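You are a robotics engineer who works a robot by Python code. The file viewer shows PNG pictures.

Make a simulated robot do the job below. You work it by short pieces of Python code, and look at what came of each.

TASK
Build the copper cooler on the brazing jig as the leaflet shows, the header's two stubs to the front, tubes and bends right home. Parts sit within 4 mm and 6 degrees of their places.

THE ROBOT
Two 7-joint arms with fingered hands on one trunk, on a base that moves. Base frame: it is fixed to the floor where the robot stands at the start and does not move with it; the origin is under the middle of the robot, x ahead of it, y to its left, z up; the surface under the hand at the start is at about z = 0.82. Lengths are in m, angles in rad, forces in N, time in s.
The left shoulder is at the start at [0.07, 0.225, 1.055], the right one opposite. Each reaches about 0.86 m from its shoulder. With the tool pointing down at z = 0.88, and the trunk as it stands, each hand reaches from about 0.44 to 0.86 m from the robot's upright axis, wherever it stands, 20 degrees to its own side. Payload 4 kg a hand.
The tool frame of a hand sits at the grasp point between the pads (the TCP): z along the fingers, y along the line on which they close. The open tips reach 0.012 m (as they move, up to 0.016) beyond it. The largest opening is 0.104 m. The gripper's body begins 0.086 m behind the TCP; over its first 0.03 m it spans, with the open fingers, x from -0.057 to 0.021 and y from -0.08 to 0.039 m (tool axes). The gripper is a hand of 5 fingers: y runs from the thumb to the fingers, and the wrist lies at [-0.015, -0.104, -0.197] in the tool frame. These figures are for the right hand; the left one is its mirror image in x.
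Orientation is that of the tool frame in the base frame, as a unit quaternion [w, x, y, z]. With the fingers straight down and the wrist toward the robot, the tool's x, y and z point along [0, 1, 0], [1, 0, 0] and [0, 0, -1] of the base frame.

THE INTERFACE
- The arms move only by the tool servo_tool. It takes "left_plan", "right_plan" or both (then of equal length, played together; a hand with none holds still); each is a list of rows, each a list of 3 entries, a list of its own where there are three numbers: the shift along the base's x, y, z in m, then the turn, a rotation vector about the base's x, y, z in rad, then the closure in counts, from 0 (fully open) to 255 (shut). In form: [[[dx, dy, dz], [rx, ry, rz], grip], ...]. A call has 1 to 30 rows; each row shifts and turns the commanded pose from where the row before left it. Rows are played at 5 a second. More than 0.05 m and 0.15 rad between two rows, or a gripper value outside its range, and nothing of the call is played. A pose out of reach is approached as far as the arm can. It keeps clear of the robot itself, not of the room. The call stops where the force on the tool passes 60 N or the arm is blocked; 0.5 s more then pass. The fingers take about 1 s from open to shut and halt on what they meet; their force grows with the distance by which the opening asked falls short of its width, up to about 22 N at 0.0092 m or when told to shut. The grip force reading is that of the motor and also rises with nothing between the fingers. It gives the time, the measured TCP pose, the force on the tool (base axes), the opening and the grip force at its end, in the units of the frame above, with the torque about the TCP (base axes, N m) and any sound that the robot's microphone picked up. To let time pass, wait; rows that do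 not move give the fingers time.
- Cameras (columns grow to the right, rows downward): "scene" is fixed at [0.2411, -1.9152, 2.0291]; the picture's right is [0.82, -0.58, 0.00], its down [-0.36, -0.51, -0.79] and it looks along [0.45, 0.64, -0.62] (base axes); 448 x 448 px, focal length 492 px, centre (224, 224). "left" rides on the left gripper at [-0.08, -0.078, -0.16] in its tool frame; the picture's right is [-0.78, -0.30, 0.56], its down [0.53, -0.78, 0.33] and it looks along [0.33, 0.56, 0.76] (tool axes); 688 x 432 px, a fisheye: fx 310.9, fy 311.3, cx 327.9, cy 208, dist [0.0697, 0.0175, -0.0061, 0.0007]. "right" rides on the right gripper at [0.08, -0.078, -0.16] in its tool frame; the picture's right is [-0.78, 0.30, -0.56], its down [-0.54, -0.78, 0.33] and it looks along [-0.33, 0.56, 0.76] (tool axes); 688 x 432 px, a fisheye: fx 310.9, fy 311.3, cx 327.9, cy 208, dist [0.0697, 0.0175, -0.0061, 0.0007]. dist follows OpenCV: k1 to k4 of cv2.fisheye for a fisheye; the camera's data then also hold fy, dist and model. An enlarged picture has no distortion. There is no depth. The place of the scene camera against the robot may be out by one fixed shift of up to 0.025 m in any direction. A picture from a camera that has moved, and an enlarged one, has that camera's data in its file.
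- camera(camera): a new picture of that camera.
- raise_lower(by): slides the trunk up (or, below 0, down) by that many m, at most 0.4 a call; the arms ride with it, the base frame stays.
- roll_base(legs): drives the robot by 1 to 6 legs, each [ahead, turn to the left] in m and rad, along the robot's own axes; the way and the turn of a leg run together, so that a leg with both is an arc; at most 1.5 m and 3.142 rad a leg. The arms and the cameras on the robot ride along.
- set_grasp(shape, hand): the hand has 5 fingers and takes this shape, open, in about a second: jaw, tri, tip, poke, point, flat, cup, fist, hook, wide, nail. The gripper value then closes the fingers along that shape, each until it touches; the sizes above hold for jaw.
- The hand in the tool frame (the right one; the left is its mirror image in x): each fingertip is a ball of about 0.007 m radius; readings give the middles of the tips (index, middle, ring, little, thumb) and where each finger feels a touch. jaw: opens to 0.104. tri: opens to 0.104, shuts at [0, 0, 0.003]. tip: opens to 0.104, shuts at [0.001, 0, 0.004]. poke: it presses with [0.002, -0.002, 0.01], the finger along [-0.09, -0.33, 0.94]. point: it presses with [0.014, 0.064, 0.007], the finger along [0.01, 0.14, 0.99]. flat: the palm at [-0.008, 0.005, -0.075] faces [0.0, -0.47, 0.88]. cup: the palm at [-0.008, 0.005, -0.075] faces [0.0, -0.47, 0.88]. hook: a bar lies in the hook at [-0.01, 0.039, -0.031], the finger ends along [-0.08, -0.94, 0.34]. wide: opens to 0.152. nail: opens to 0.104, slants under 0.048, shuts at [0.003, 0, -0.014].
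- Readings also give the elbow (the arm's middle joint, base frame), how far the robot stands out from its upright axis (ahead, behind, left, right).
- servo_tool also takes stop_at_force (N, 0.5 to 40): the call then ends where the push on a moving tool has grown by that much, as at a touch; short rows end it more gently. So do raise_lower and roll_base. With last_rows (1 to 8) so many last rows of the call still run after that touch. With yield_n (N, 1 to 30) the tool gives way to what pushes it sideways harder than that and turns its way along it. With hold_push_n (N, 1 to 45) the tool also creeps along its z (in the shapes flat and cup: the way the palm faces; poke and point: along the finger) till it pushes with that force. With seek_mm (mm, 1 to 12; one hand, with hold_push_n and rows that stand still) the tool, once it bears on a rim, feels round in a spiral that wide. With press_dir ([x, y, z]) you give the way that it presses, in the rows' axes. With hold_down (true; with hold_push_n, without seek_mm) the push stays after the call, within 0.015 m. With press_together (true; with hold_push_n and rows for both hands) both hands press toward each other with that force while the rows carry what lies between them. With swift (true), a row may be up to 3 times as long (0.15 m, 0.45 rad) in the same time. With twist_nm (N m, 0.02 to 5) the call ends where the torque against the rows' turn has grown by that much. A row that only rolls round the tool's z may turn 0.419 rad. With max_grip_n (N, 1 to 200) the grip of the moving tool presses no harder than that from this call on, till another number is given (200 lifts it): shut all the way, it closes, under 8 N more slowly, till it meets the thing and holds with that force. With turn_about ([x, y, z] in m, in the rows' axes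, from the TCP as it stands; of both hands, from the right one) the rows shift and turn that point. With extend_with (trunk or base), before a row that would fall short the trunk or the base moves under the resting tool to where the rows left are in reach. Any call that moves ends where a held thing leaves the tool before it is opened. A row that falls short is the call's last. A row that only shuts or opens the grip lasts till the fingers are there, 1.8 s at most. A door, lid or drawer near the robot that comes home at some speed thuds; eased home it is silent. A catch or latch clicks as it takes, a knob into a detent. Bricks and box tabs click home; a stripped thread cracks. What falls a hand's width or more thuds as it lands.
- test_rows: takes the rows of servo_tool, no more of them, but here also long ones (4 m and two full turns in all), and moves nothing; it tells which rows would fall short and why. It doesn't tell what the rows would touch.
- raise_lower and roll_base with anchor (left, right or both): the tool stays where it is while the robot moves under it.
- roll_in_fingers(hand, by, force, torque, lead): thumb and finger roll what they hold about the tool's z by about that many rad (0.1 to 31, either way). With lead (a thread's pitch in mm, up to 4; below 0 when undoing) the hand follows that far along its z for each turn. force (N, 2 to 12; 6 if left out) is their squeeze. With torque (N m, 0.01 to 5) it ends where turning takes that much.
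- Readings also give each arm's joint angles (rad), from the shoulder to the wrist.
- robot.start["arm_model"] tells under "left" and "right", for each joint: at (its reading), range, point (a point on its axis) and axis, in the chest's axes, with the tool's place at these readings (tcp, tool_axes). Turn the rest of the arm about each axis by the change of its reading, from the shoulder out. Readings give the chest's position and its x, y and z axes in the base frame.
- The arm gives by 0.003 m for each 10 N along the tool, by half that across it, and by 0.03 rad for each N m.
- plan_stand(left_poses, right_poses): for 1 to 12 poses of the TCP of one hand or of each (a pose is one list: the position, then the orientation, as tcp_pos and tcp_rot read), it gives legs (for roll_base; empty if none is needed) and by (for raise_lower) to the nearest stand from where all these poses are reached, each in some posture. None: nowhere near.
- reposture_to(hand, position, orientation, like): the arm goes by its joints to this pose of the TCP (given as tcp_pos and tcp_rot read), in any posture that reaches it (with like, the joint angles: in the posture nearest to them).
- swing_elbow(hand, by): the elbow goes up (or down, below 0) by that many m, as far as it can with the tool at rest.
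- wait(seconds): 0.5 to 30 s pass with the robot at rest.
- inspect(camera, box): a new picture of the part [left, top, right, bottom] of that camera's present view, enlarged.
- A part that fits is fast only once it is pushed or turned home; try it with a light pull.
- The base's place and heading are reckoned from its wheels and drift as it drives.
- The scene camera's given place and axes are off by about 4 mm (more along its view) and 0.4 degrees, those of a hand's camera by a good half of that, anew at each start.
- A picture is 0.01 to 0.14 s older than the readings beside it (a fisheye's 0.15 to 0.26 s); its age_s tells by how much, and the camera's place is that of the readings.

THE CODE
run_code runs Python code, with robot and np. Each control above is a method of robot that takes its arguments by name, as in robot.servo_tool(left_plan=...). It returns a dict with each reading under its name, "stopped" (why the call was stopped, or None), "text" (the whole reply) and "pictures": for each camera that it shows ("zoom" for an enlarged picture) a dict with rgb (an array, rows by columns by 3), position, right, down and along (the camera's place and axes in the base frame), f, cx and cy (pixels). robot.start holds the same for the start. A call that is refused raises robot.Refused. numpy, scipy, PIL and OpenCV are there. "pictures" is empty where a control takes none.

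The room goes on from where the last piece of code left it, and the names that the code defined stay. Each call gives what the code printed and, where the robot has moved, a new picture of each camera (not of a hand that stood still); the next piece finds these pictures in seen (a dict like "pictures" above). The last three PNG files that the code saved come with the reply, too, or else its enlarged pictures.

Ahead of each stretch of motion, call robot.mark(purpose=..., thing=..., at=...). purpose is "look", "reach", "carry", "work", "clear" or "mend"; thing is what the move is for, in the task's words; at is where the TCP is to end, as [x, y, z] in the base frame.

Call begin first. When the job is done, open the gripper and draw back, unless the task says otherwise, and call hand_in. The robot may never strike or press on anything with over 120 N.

Request:
begin()

```text
The code runs in /workdir/runs/start0.
clock: 0.0
left_tcp_pos: [0.5351, 0.2878, 1.0843]
left_tcp_rot: [0.0, 0.707, 0.707, 0.0]
left_contact_force: [-0.3, 0.6, 0.0]
left_wrist_torque: [0.0, 0.0, 0.0]
left_opening: 0.1038
left_finger_force: 0.1
left_shape: jaw
left_fingertips: [[-0.0057, 0.0575, 0.0028], [0.0113, 0.0585, 0.0037], [0.029, 0.0599, -0.0003], [0.0431, 0.0573, -0.0191], [-0.0001, -0.059, 0.0019]]
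left_joint angles: [1.429, 0.787, -0.567, 1.785, 1.089, -2.011, 0.614]
left_elbow: [0.313, 0.4513, 1.0368]
right_tcp_pos: [0.4304, -0.5595, 1.0011]
right_tcp_rot: [0.001, 0.707, 0.707, 0.0]
right_contact_force: [-0.6, 0.2, 0.2]
right_wrist_torque: [0.02, -0.01, 0.01]
right_opening: 0.1037
right_finger_force: 0.1
right_shape: jaw
right_fingertips: [[0.0058, 0.0593, 0.0026], [-0.0107, 0.0591, 0.0039], [-0.0277, 0.0589, 0.0001], [-0.0431, 0.0569, -0.0185], [-0.0004, -0.0591, 0.0014]]
right_joint angles: [1.169, 1.738, -0.792, 1.682, 1.691, -1.297, -0.009]
right_elbow: [0.035, -0.5555, 1.0834]
trunk travel left (down, up): [-0.55, 0.39]
robot x, y, heading: [-0.0007, 0.0001, -0.003]
stands out: [0.611, 0.27, 0.532, 0.625]
chest position: [0.0004, -0.0002, 1.0547]
chest axes: [[1.0, 0.0, -0.0001], [0.0, 1.0, 0.0001], [0.0001, -0.0001, 1.0]]
at 0 s; pictures: scene, right, left
```

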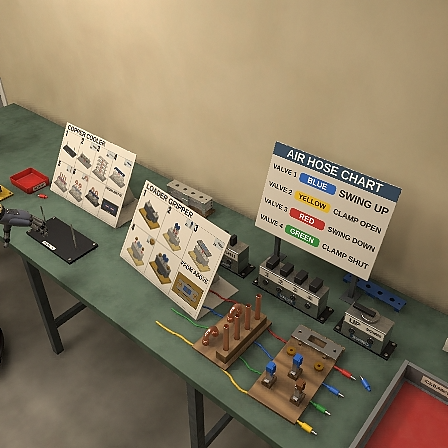

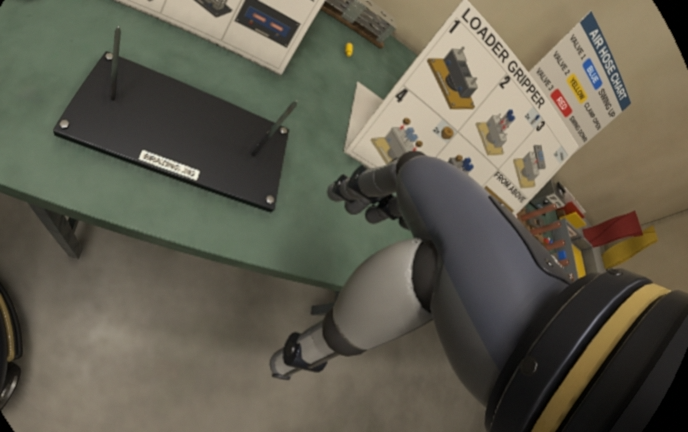

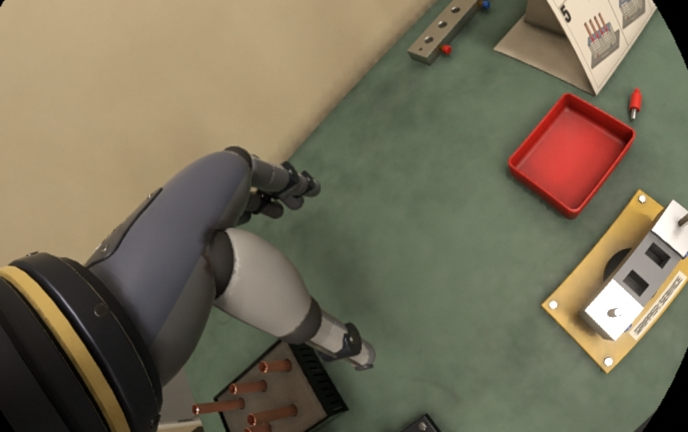

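```python
import numpy as np
from PIL import Image
print(robot.start.keys())
for k,v in robot.start['pictures'].items():
    print(k,{a:(b if a!='rgb' else b.shape) for a,b in v.items()})
def zoom(cam,box,name=None):
    r=robot.inspect(camera=cam,box=box)
    p=r['pictures']['zoom']
    if name: Image.fromarray(p['rgb']).save(name)
    return p
p=zoom('scene',[45,115,145,230],'a.png')
print(p['rgb'].shape)
p=zoom('scene',[185,285,285,385],'b.png')
p=zoom('scene',[0,160,110,270],'c.png')
```

```text
dict_keys(['stopped', 'text', 'clock', 'left_tcp_pos', 'left_tcp_rot', 'left_contact_force', 'left_wrist_torque', 'left_opening', 'left_finger_force', 'left_shape', 'left_fingertips', 'left_joint angles', 'left_elbow', 'right_tcp_pos', 'right_tcp_rot', 'right_contact_force', 'right_wrist_torque', 'right_opening', 'right_finger_force', 'right_shape', 'right_fingertips', 'right_joint angles', 'right_elbow', 'trunk travel left (down, up)', 'robot x, y, heading', 'stands out', 'chest position', 'chest axes', 'pictures', 'arm_model'])
scene {'position': array([ 0.2411, -1.9152,  2.0291]), 'right': array([ 0.8175, -0.576 ,  0.    ]), 'down': array([-0.3566, -0.5061, -0.7853]), 'along': array([ 0.4523,  0.642 , -0.6191]), 'f': 492.5, 'cx': 224.0, 'cy': 224.0, 'age_s': 0.034, 'rgb': (448, 448, 3)}
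right {'position': array([ 0.3514, -0.4783,  1.1609]), 'right': array([ 0.2976, -0.7756,  0.5567]), 'down': array([-0.7765, -0.5359, -0.3315]), 'along': array([ 0.5554, -0.3336, -0.7617]), 'f': 310.9, 'cx': 327.9, 'cy': 208.0, 'fy': 311.3, 'dist': array([ 0.0697,  0.0175, -0.0061,  0.0007]), 'model': 'fisheye', 'age_s': 0.174, 'rgb': (432, 688, 3)}
left {'position': array([0.4576, 0.206 , 1.2444]), 'right': array([-0.2967, -0.7757, -0.5569]), 'down': array([-0.7771,  0.535 , -0.3312]), 'along': array([ 0.5549,  0.3345, -0.7616]), 'f': 310.9, 'cx': 327.9, 'cy': 208.0, 'fy': 311.3, 'dist': array([ 0.0697,  0.0175, -0.0061,  0.0007]), 'model': 'fisheye', 'age_s': 0.251, 'rgb': (432, 688, 3)}
(448, 448, 3)
at 0 s; pictures: a.png, b.png, c.png
```

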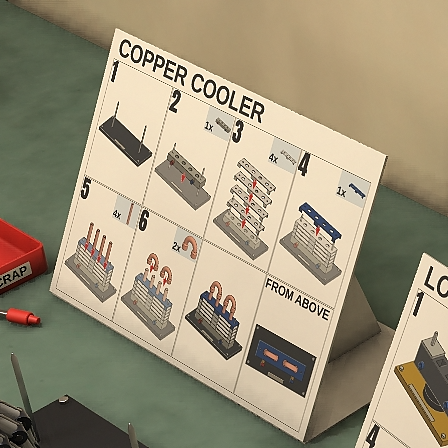

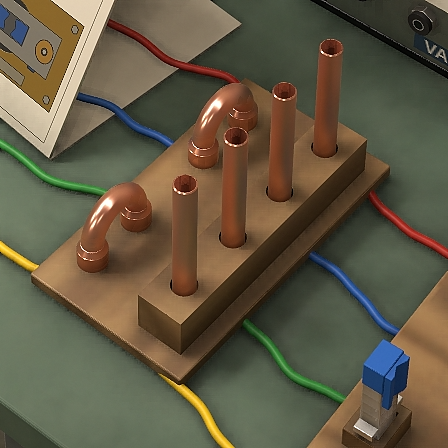

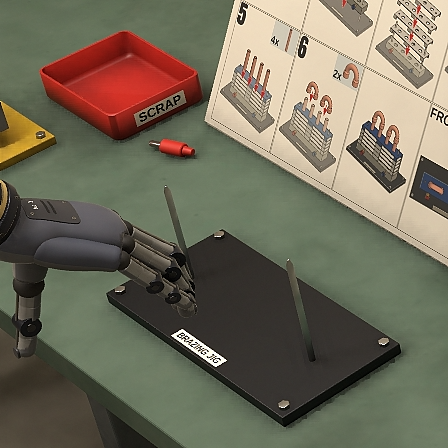

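```python
def zoomup(cam,box,name,s=2):
    p=zoom(cam,box)
    im=Image.fromarray(p['rgb']); im=im.resize((im.width*s,im.height*s),Image.LANCZOS); im.save(name)
    return p
p=zoomup('scene',[62,130,112,180],'a.png')
p=zoomup('scene',[85,138,135,188],'b.png')
p=zoomup('scene',[52,160,102,210],'c.png')
```

```text
at 0 s; pictures: a.png, b.png, c.png
```

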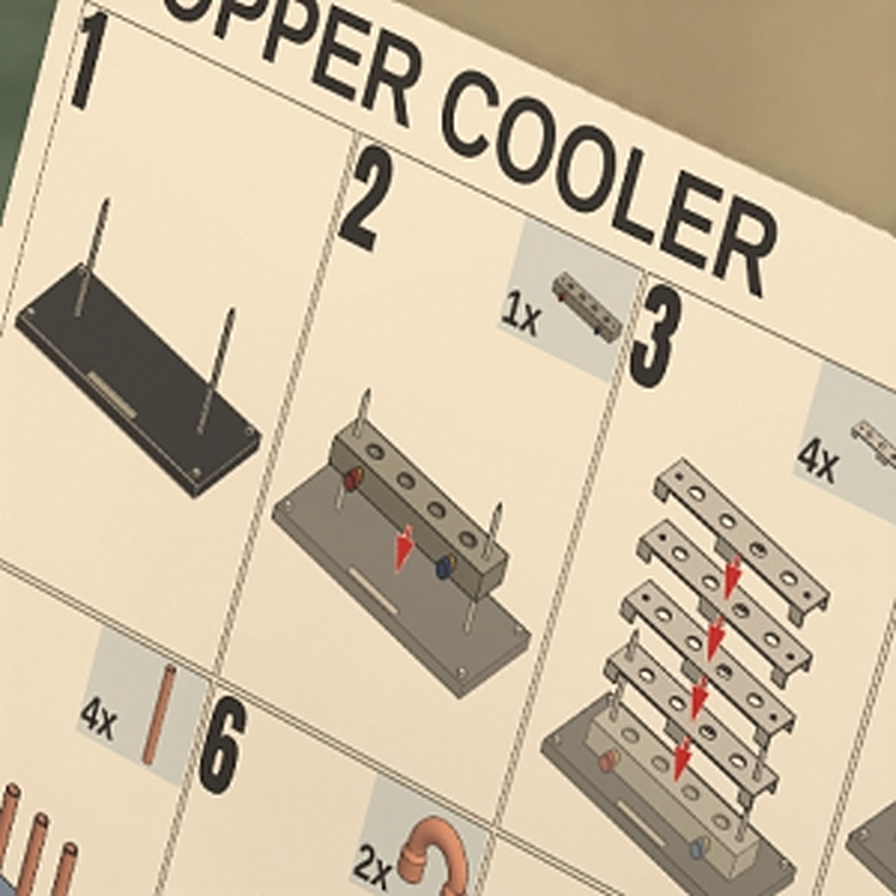

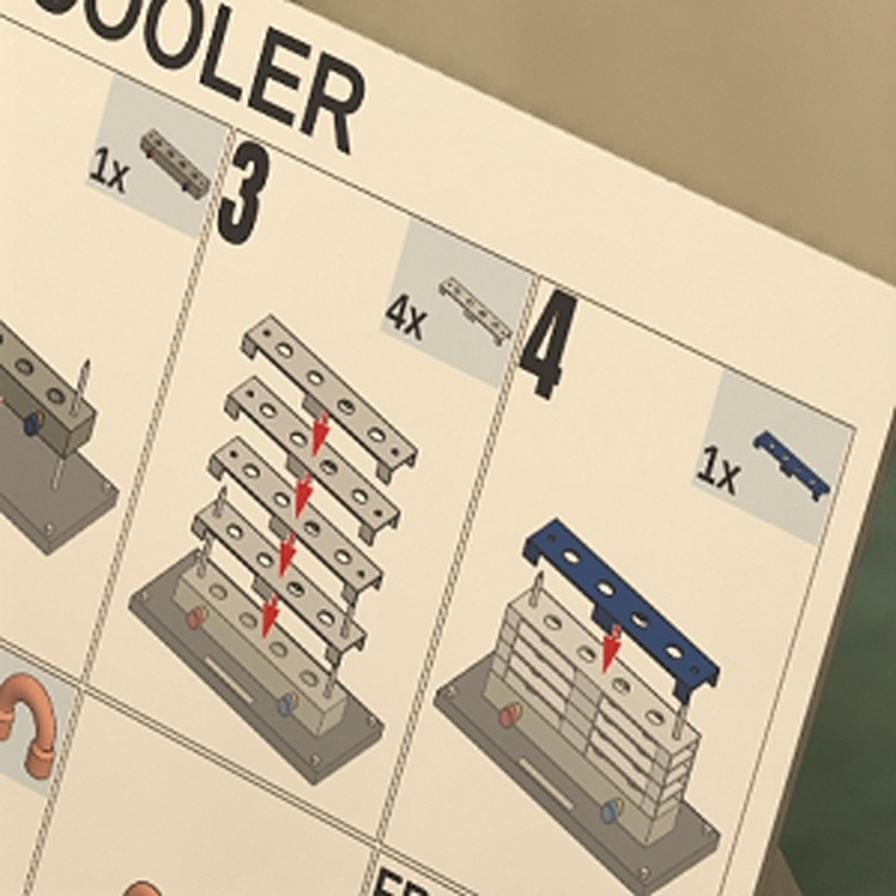

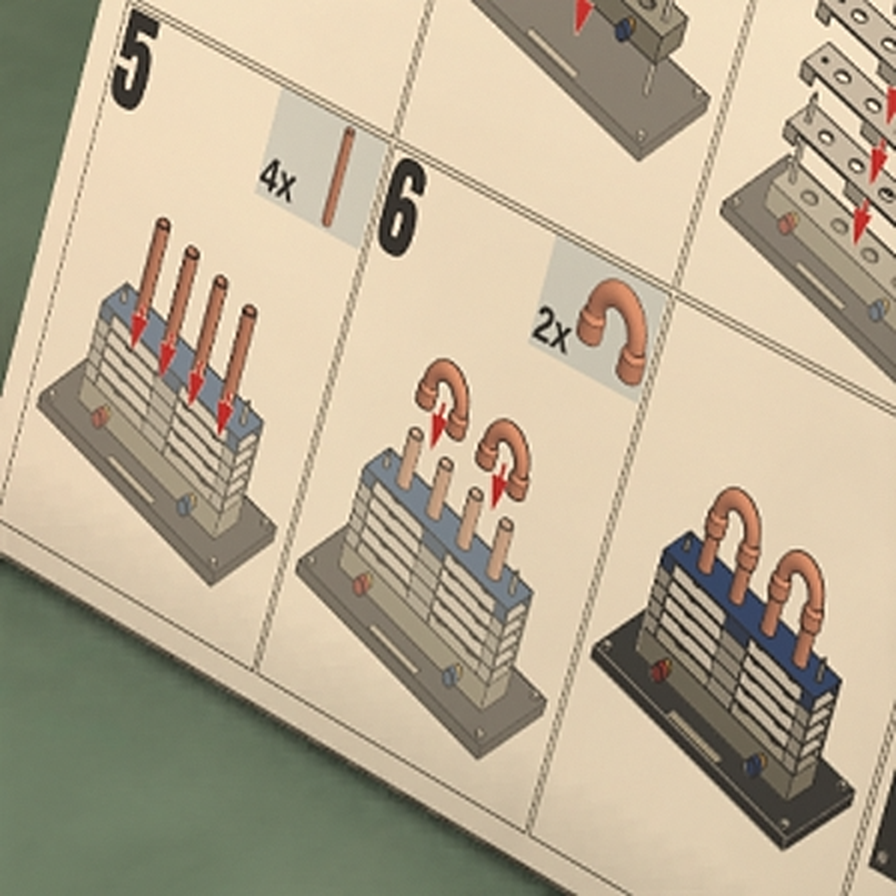

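```python
p=zoomup('scene',[78,172,128,222],'a.png')
p=zoomup('scene',[155,165,225,235],'b.png')
p=zoomup('scene',[335,255,415,335],'c.png')
```

```text
at 0 s; pictures: a.png, b.png, c.png
```

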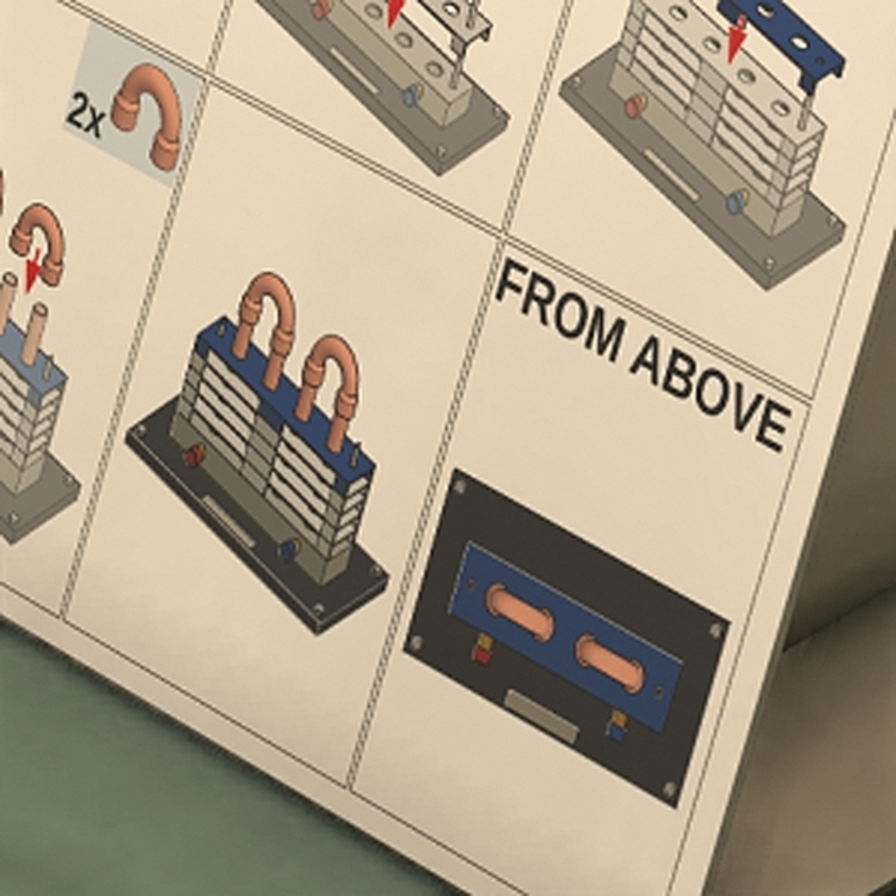

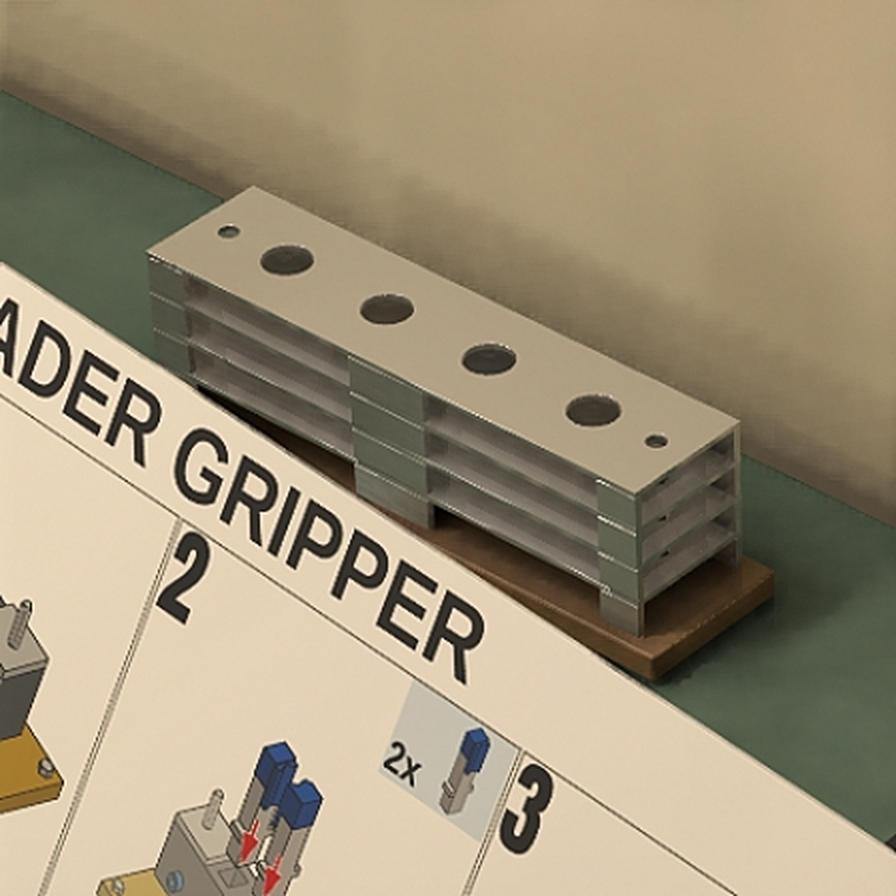

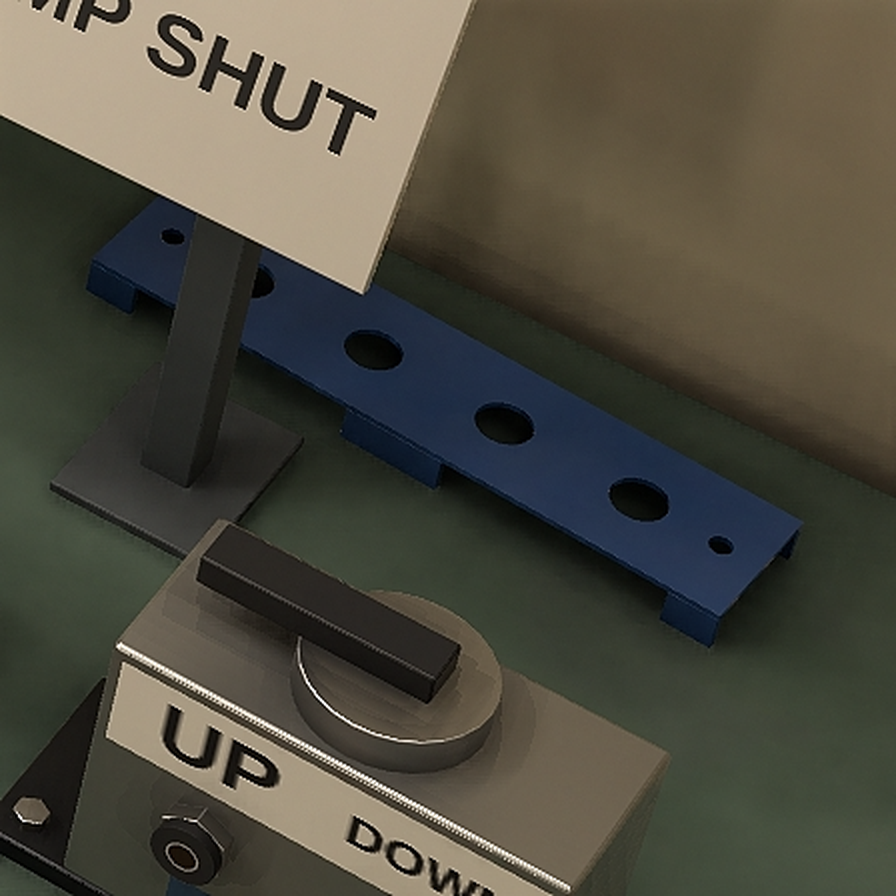

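```python
p=zoomup('left',[390,0,510,90],'a.png')
p=zoomup('left',[160,310,380,432],'b.png')
p=zoomup('right',[300,0,420,90],'c.png')
```

```text
at 0 s; pictures: a.png, b.png, c.png
```

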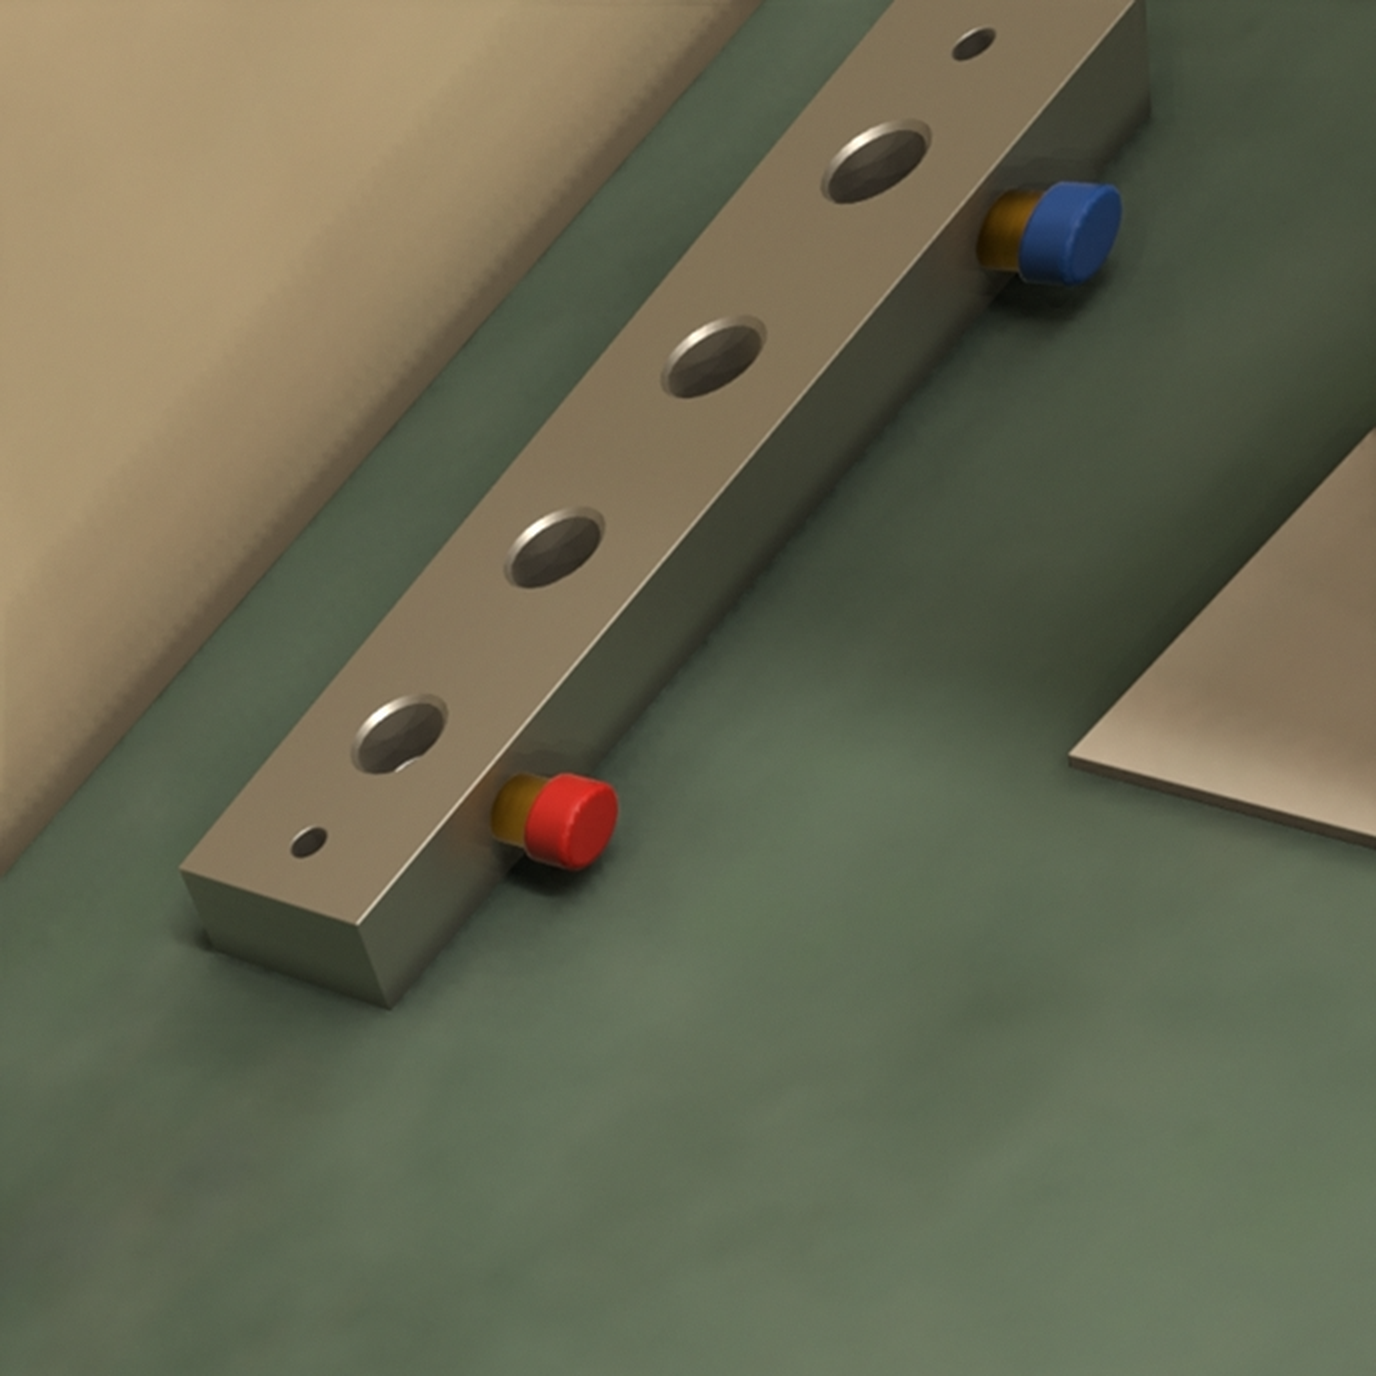

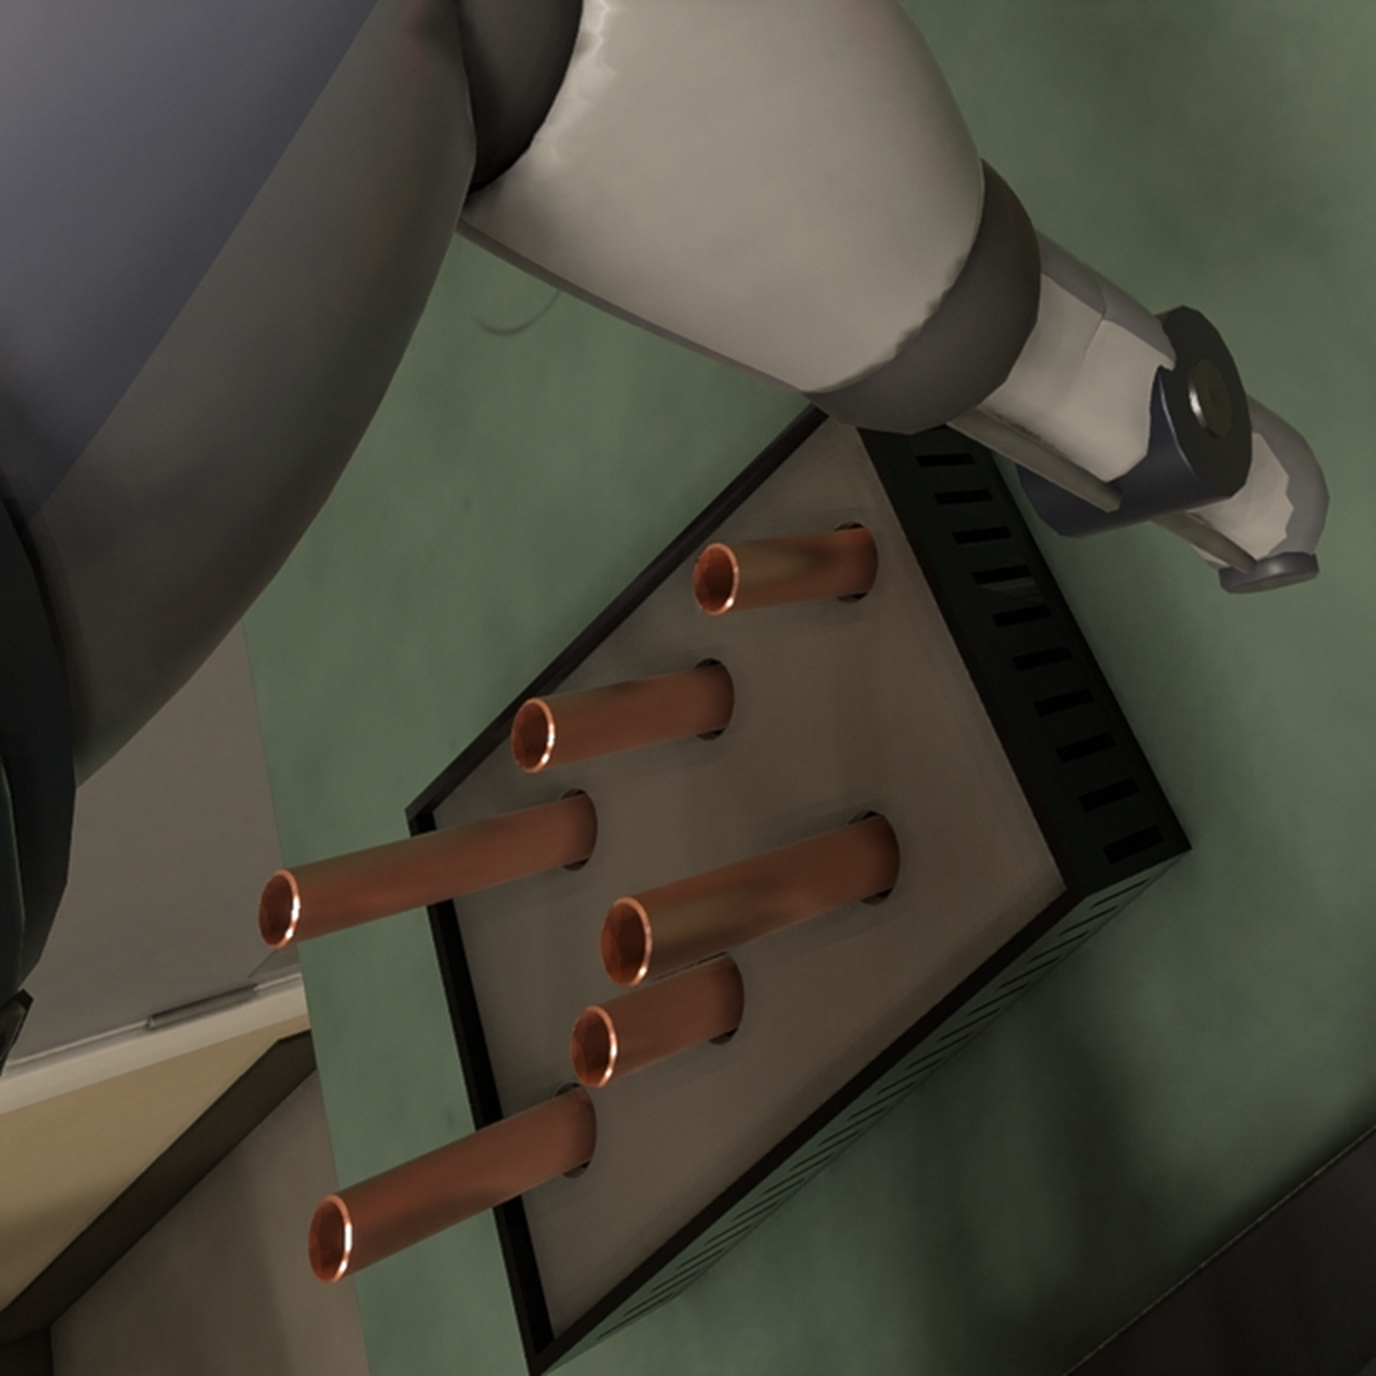

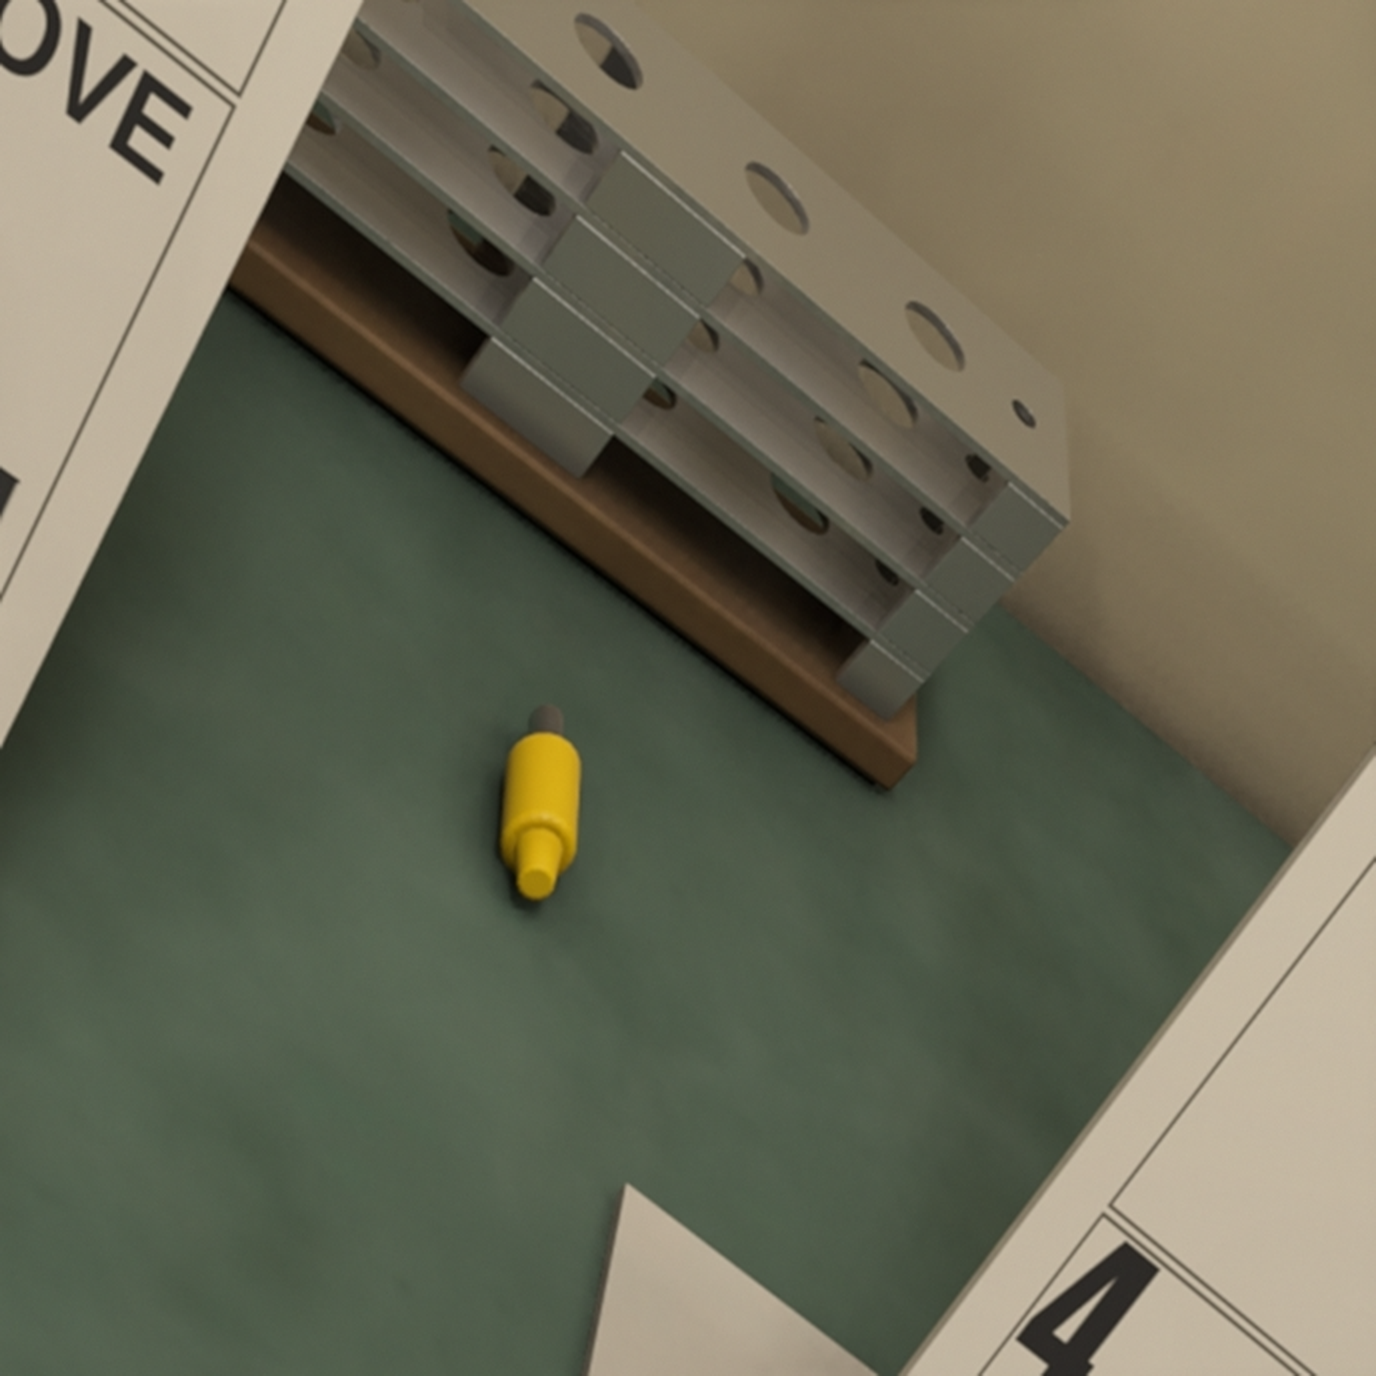

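```python
import cv2
from scipy.spatial.transform import Rotation as Rot
def ray(p,u,v):
    if p.get('model')=='fisheye':
        K=np.array([[p['f'],0,p['cx']],[0,p['fy'],p['cy']],[0,0,1.]])
        x=(u-p['cx'])/p['f']; y=(v-p['cy'])/p['fy']
        td=np.hypot(x,y); k=p['dist']; t=td
        for _ in range(30):
            f=t*(1+k[0]*t**2+k[1]*t**4+k[2]*t**6+k[3]*t**8)-td
            df=1+3*k[0]*t**2+5*k[1]*t**4+7*k[2]*t**6+9*k[3]*t**8
            t-=f/df
        s=np.sin(t)/max(td,1e-9)
        d=x*s*p['right']+y*s*p['down']+np.cos(t)*p['along']
    else:
        d=(u-p['cx'])/p['f']*p['right']+(v-p['cy'])/p.get('fy',p['f'])*p['down']+p['along']
    return d/np.linalg.norm(d)
def hit(p,u,v,z):
    d=ray(p,u,v); o=np.array(p['position']); return o+d*(z-o[2])/d[2]
def proj(p,X):
    d=np.array(X)-p['position']; x,y,z=d@p['right'],d@p['down'],d@p['along']
    if p.get('model')=='fisheye':
        r=np.hypot(x,y); t=np.arctan2(r,z); k=p['dist']
        td=t*(1+k[0]*t**2+k[1]*t**4+k[2]*t**6+k[3]*t**8)
        return np.array([p['cx']+p['f']*td*x/r,p['cy']+p['fy']*td*y/r])
    return np.array([p['cx']+p['f']*x/z,p['cy']+p.get('fy',p['f'])*y/z])
def tri(obs):
    A=np.zeros((3,3));b=np.zeros(3)
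    for p,u,v in obs:
        d=ray(p,u,v);M=np.eye(3)-np.outer(d,d);A+=M;b+=M@p['position']
    X=np.linalg.solve(A,b)
    res=[np.linalg.norm(np.cross(X-p['position'],ray(p,u,v))) for p,u,v in obs]
    return X,res
np.set_printoptions(precision=4,suppress=True,linewidth=150)
S=robot.start['pictures']['scene'];R0=robot.start['pictures']['right'];L0=robot.start['pictures']['left']
for n,(u,v) in dict(jigFL=(27,235),jigFR=(70,263),jigBR=(98,246),jigBL=(54,216),leafL=(56,189),leafR=(113,229),loaderL=(122,255),loaderR=(196,320),finsR=(206,218),blueL=(351,282),blueR=(399,312),rackA=(192,348),rackB=(225,370),rackC=(272,322),edge1=(20,256),edge2=(290,447),wall1=(20,104),wall2=(440,314),chart=(277,280)).items():
    print(n,hit(S,u,v,0.82))
for n,(u,v) in dict(jigFL=(55,132),jigFR=(273,210),jigBR=(288,130),jigBL=(108,54),edge=(0,192),edge2=(340,290),leafR=(281,73),loaderL=(346,151)).items():
    print('R',n,hit(R0,u,v,0.82))
for n,(u,v) in dict(hdrL=(428,65),hdrR=(488,8),wall=(400,42),wall2=(310,140),leafbase=(495,48),leafL=(595,95),scrap=(572,160),yellow=(545,306),crate=(348,408)).items():
    print('L',n,hit(L0,u,v,0.82))
print(robot.start['arm_model'])
Z=zoomup('right',[40,20,310,220],'a.png')
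Z2=zoomup('scene',[0,160,110,270],'b.png')
```

```text
jigFL [ 0.4639 -0.2798  0.82  ]
jigFR [ 0.54   -0.5273  0.82  ]
jigBR [ 0.6611 -0.498   0.82  ]
jigBL [ 0.5919 -0.2221  0.82  ]
leafL [ 0.6678 -0.0382  0.82  ]
leafR [ 0.751  -0.4369  0.82  ]
loaderL [ 0.7123 -0.5959  0.82  ]
loaderR [ 0.7677 -1.0131  0.82  ]
finsR [ 1.0877 -0.5877  0.82  ]
blueL [ 1.2965 -1.178   0.82  ]
blueR [ 1.3223 -1.3629  0.82  ]
rackA [ 0.6991 -1.0981  0.82  ]
rackB [ 0.7354 -1.2186  0.82  ]
rackC [ 0.96   -1.1586  0.82  ]
edge1 [ 0.4044 -0.3857  0.82  ]
edge2 [ 0.7378 -1.4988  0.82  ]
wall1 [0.808  0.9224 0.82  ]
wall2 [ 1.4234 -1.4445  0.82  ]
chart [ 1.094  -1.0234  0.82  ]
R jigFL [ 0.4748 -0.2916  0.82  ]
R jigFR [ 0.5479 -0.5569  0.82  ]
R jigBR [ 0.6765 -0.5214  0.82  ]
R jigBL [ 0.6024 -0.2581  0.82  ]
R edge [ 0.3882 -0.2913  0.82  ]
R edge2 [ 0.499  -0.6874  0.82  ]
R leafR [ 0.7733 -0.4606  0.82  ]
R loaderL [ 0.7172 -0.6213  0.82  ]
L hdrL [0.9081 0.0958 0.82  ]
L hdrR [ 0.9439 -0.0772  0.82  ]
L wall [1.0163 0.1009 0.82  ]
L wall2 [0.9393 0.3751 0.82  ]
L leafbase [ 0.8461 -0.0145  0.82  ]
L leafL [ 0.6621 -0.0637  0.82  ]
L scrap [0.6028 0.0343 0.82  ]
L yellow [0.4644 0.1725 0.82  ]
L crate [0.4466 0.4767 0.82  ]
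{'left': {'at': [1.42977, 0.78732, -0.56706, 1.78512, 1.08978, -2.0101, 0.61383], 'range': [[-1.15192, 2.96706], [-0.40143, 2.56563], [-2.56563, 2.56563], [0.03491, 2.51327], [-2.86234, 2.86234], [-2.00713, 2.00713], [-3.00197, 3.00197]], 'point': [[0.0699, 0.1551, 0.0001], [0.0699, 0.2251, 0.0001], [0.139, 0.2952, -0.0098], [0.3104, 0.4513, -0.017], [0.3594, 0.4118, 0.0622], [0.4301, 0.302, 0.2277], [0.4631, 0.302, 0.1838]], 'axis': [[0.0, -1.0, 0.0001], [0.1404, 0.0001, 0.9901], [-0.6988, -0.7084, 0.0992], [0.5162, -0.5954, -0.6156], [-0.3353, 0.521, -0.785], [-0.4598, -0.8177, -0.3463], [-0.6017, 0.0, 0.7988]], 'slides': [False, False, False, False, False, False, False], 'tcp': [0.5345, 0.287, 0.0304], 'tool_axes': [[-0.0003, 1.0, -0.0002], [1.0, 0.0003, -0.0002], [-0.0002, -0.0002, -1.0]]}, 'right': {'at': [1.16902, 1.73887, -0.79186, 1.6825, 1.69105, -1.29608, -0.00908], 'range': [[-1.15192, 2.96706], [-0.40143, 2.56563], [-2.56563, 2.56563], [0.03491, 2.51327], [-2.86234, 2.86234], [-2.00713, 2.00713], [-3.00197, 3.00197]], 'point': [[0.0699, -0.1549, 0.0001], [0.0699, -0.2249, 0.0001], [0.0546, -0.3225, 0.0066], [0.0375, -0.5526, 0.0291], [0.1289, -0.5733, 0.0673], [0.3253, -0.5751, 0.1437], [0.3584, -0.5751, 0.0998]], 'axis': [[0.0, -1.0, 0.0001], [-0.391, -0.0001, -0.9204], [-0.1539, -0.9859, 0.0655], [-0.3593, 0.1176, 0.9258], [0.9319, -0.0083, 0.3627], [-0.0069, -1.0, -0.0053], [0.6019, 0.0001, -0.7986]], 'slides': [False, False, False, False, False, False, False], 'tcp': [0.4298, -0.5601, -0.0535], 'tool_axes': [[-0.0003, 1.0, -0.0001], [1.0, 0.0003, 0.0001], [0.0001, -0.0001, -1.0]]}}
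at 0 s; pictures: a.png, b.png
```

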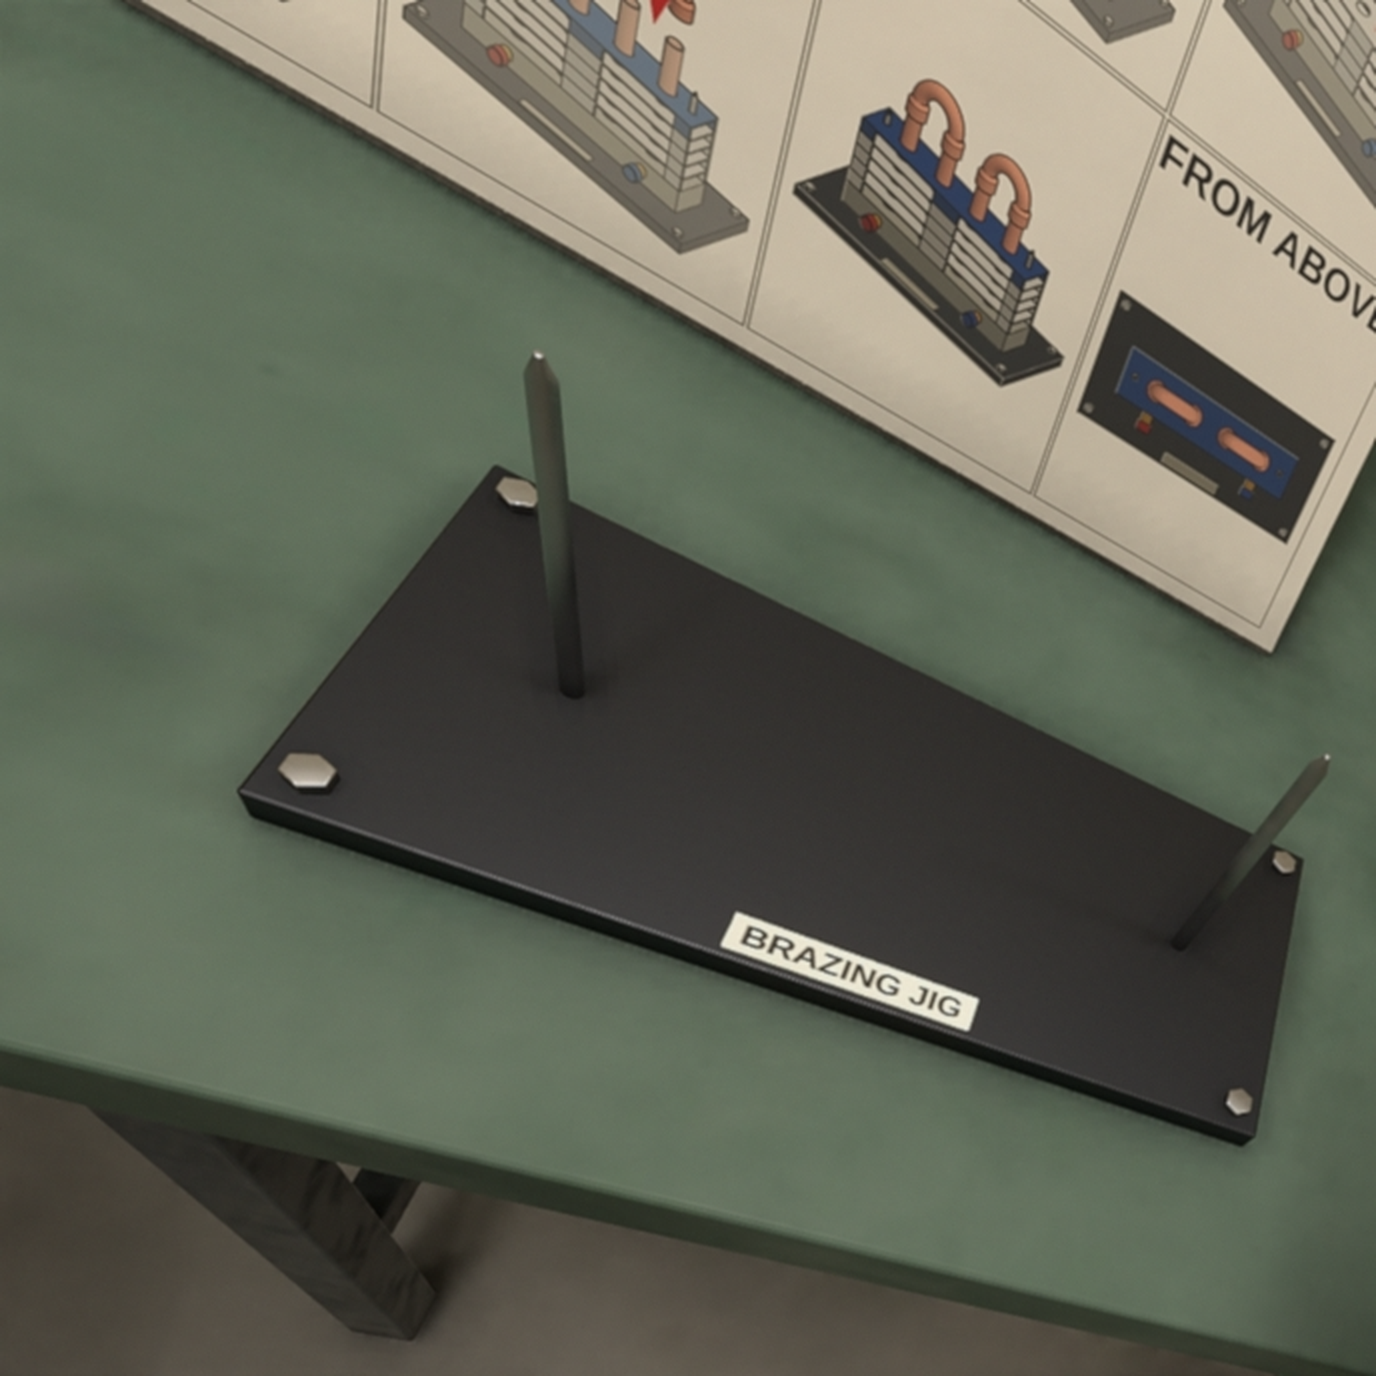

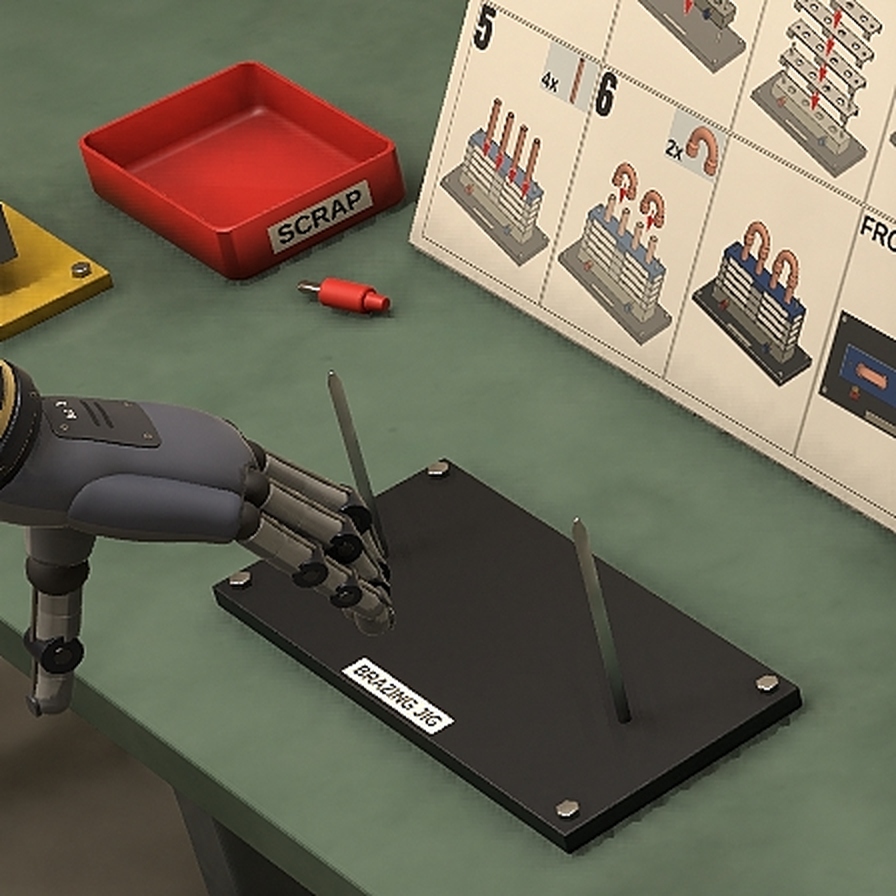

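```python
ZA=zoomup('scene',[0,90,150,240],'a.png',3)
ZB=zoomup('scene',[100,160,270,330],'b.png',3)
ZC=zoomup('scene',[240,130,448,380],'c.png',3)
```

```text
at 0 s; pictures: a.png, b.png, c.png
```

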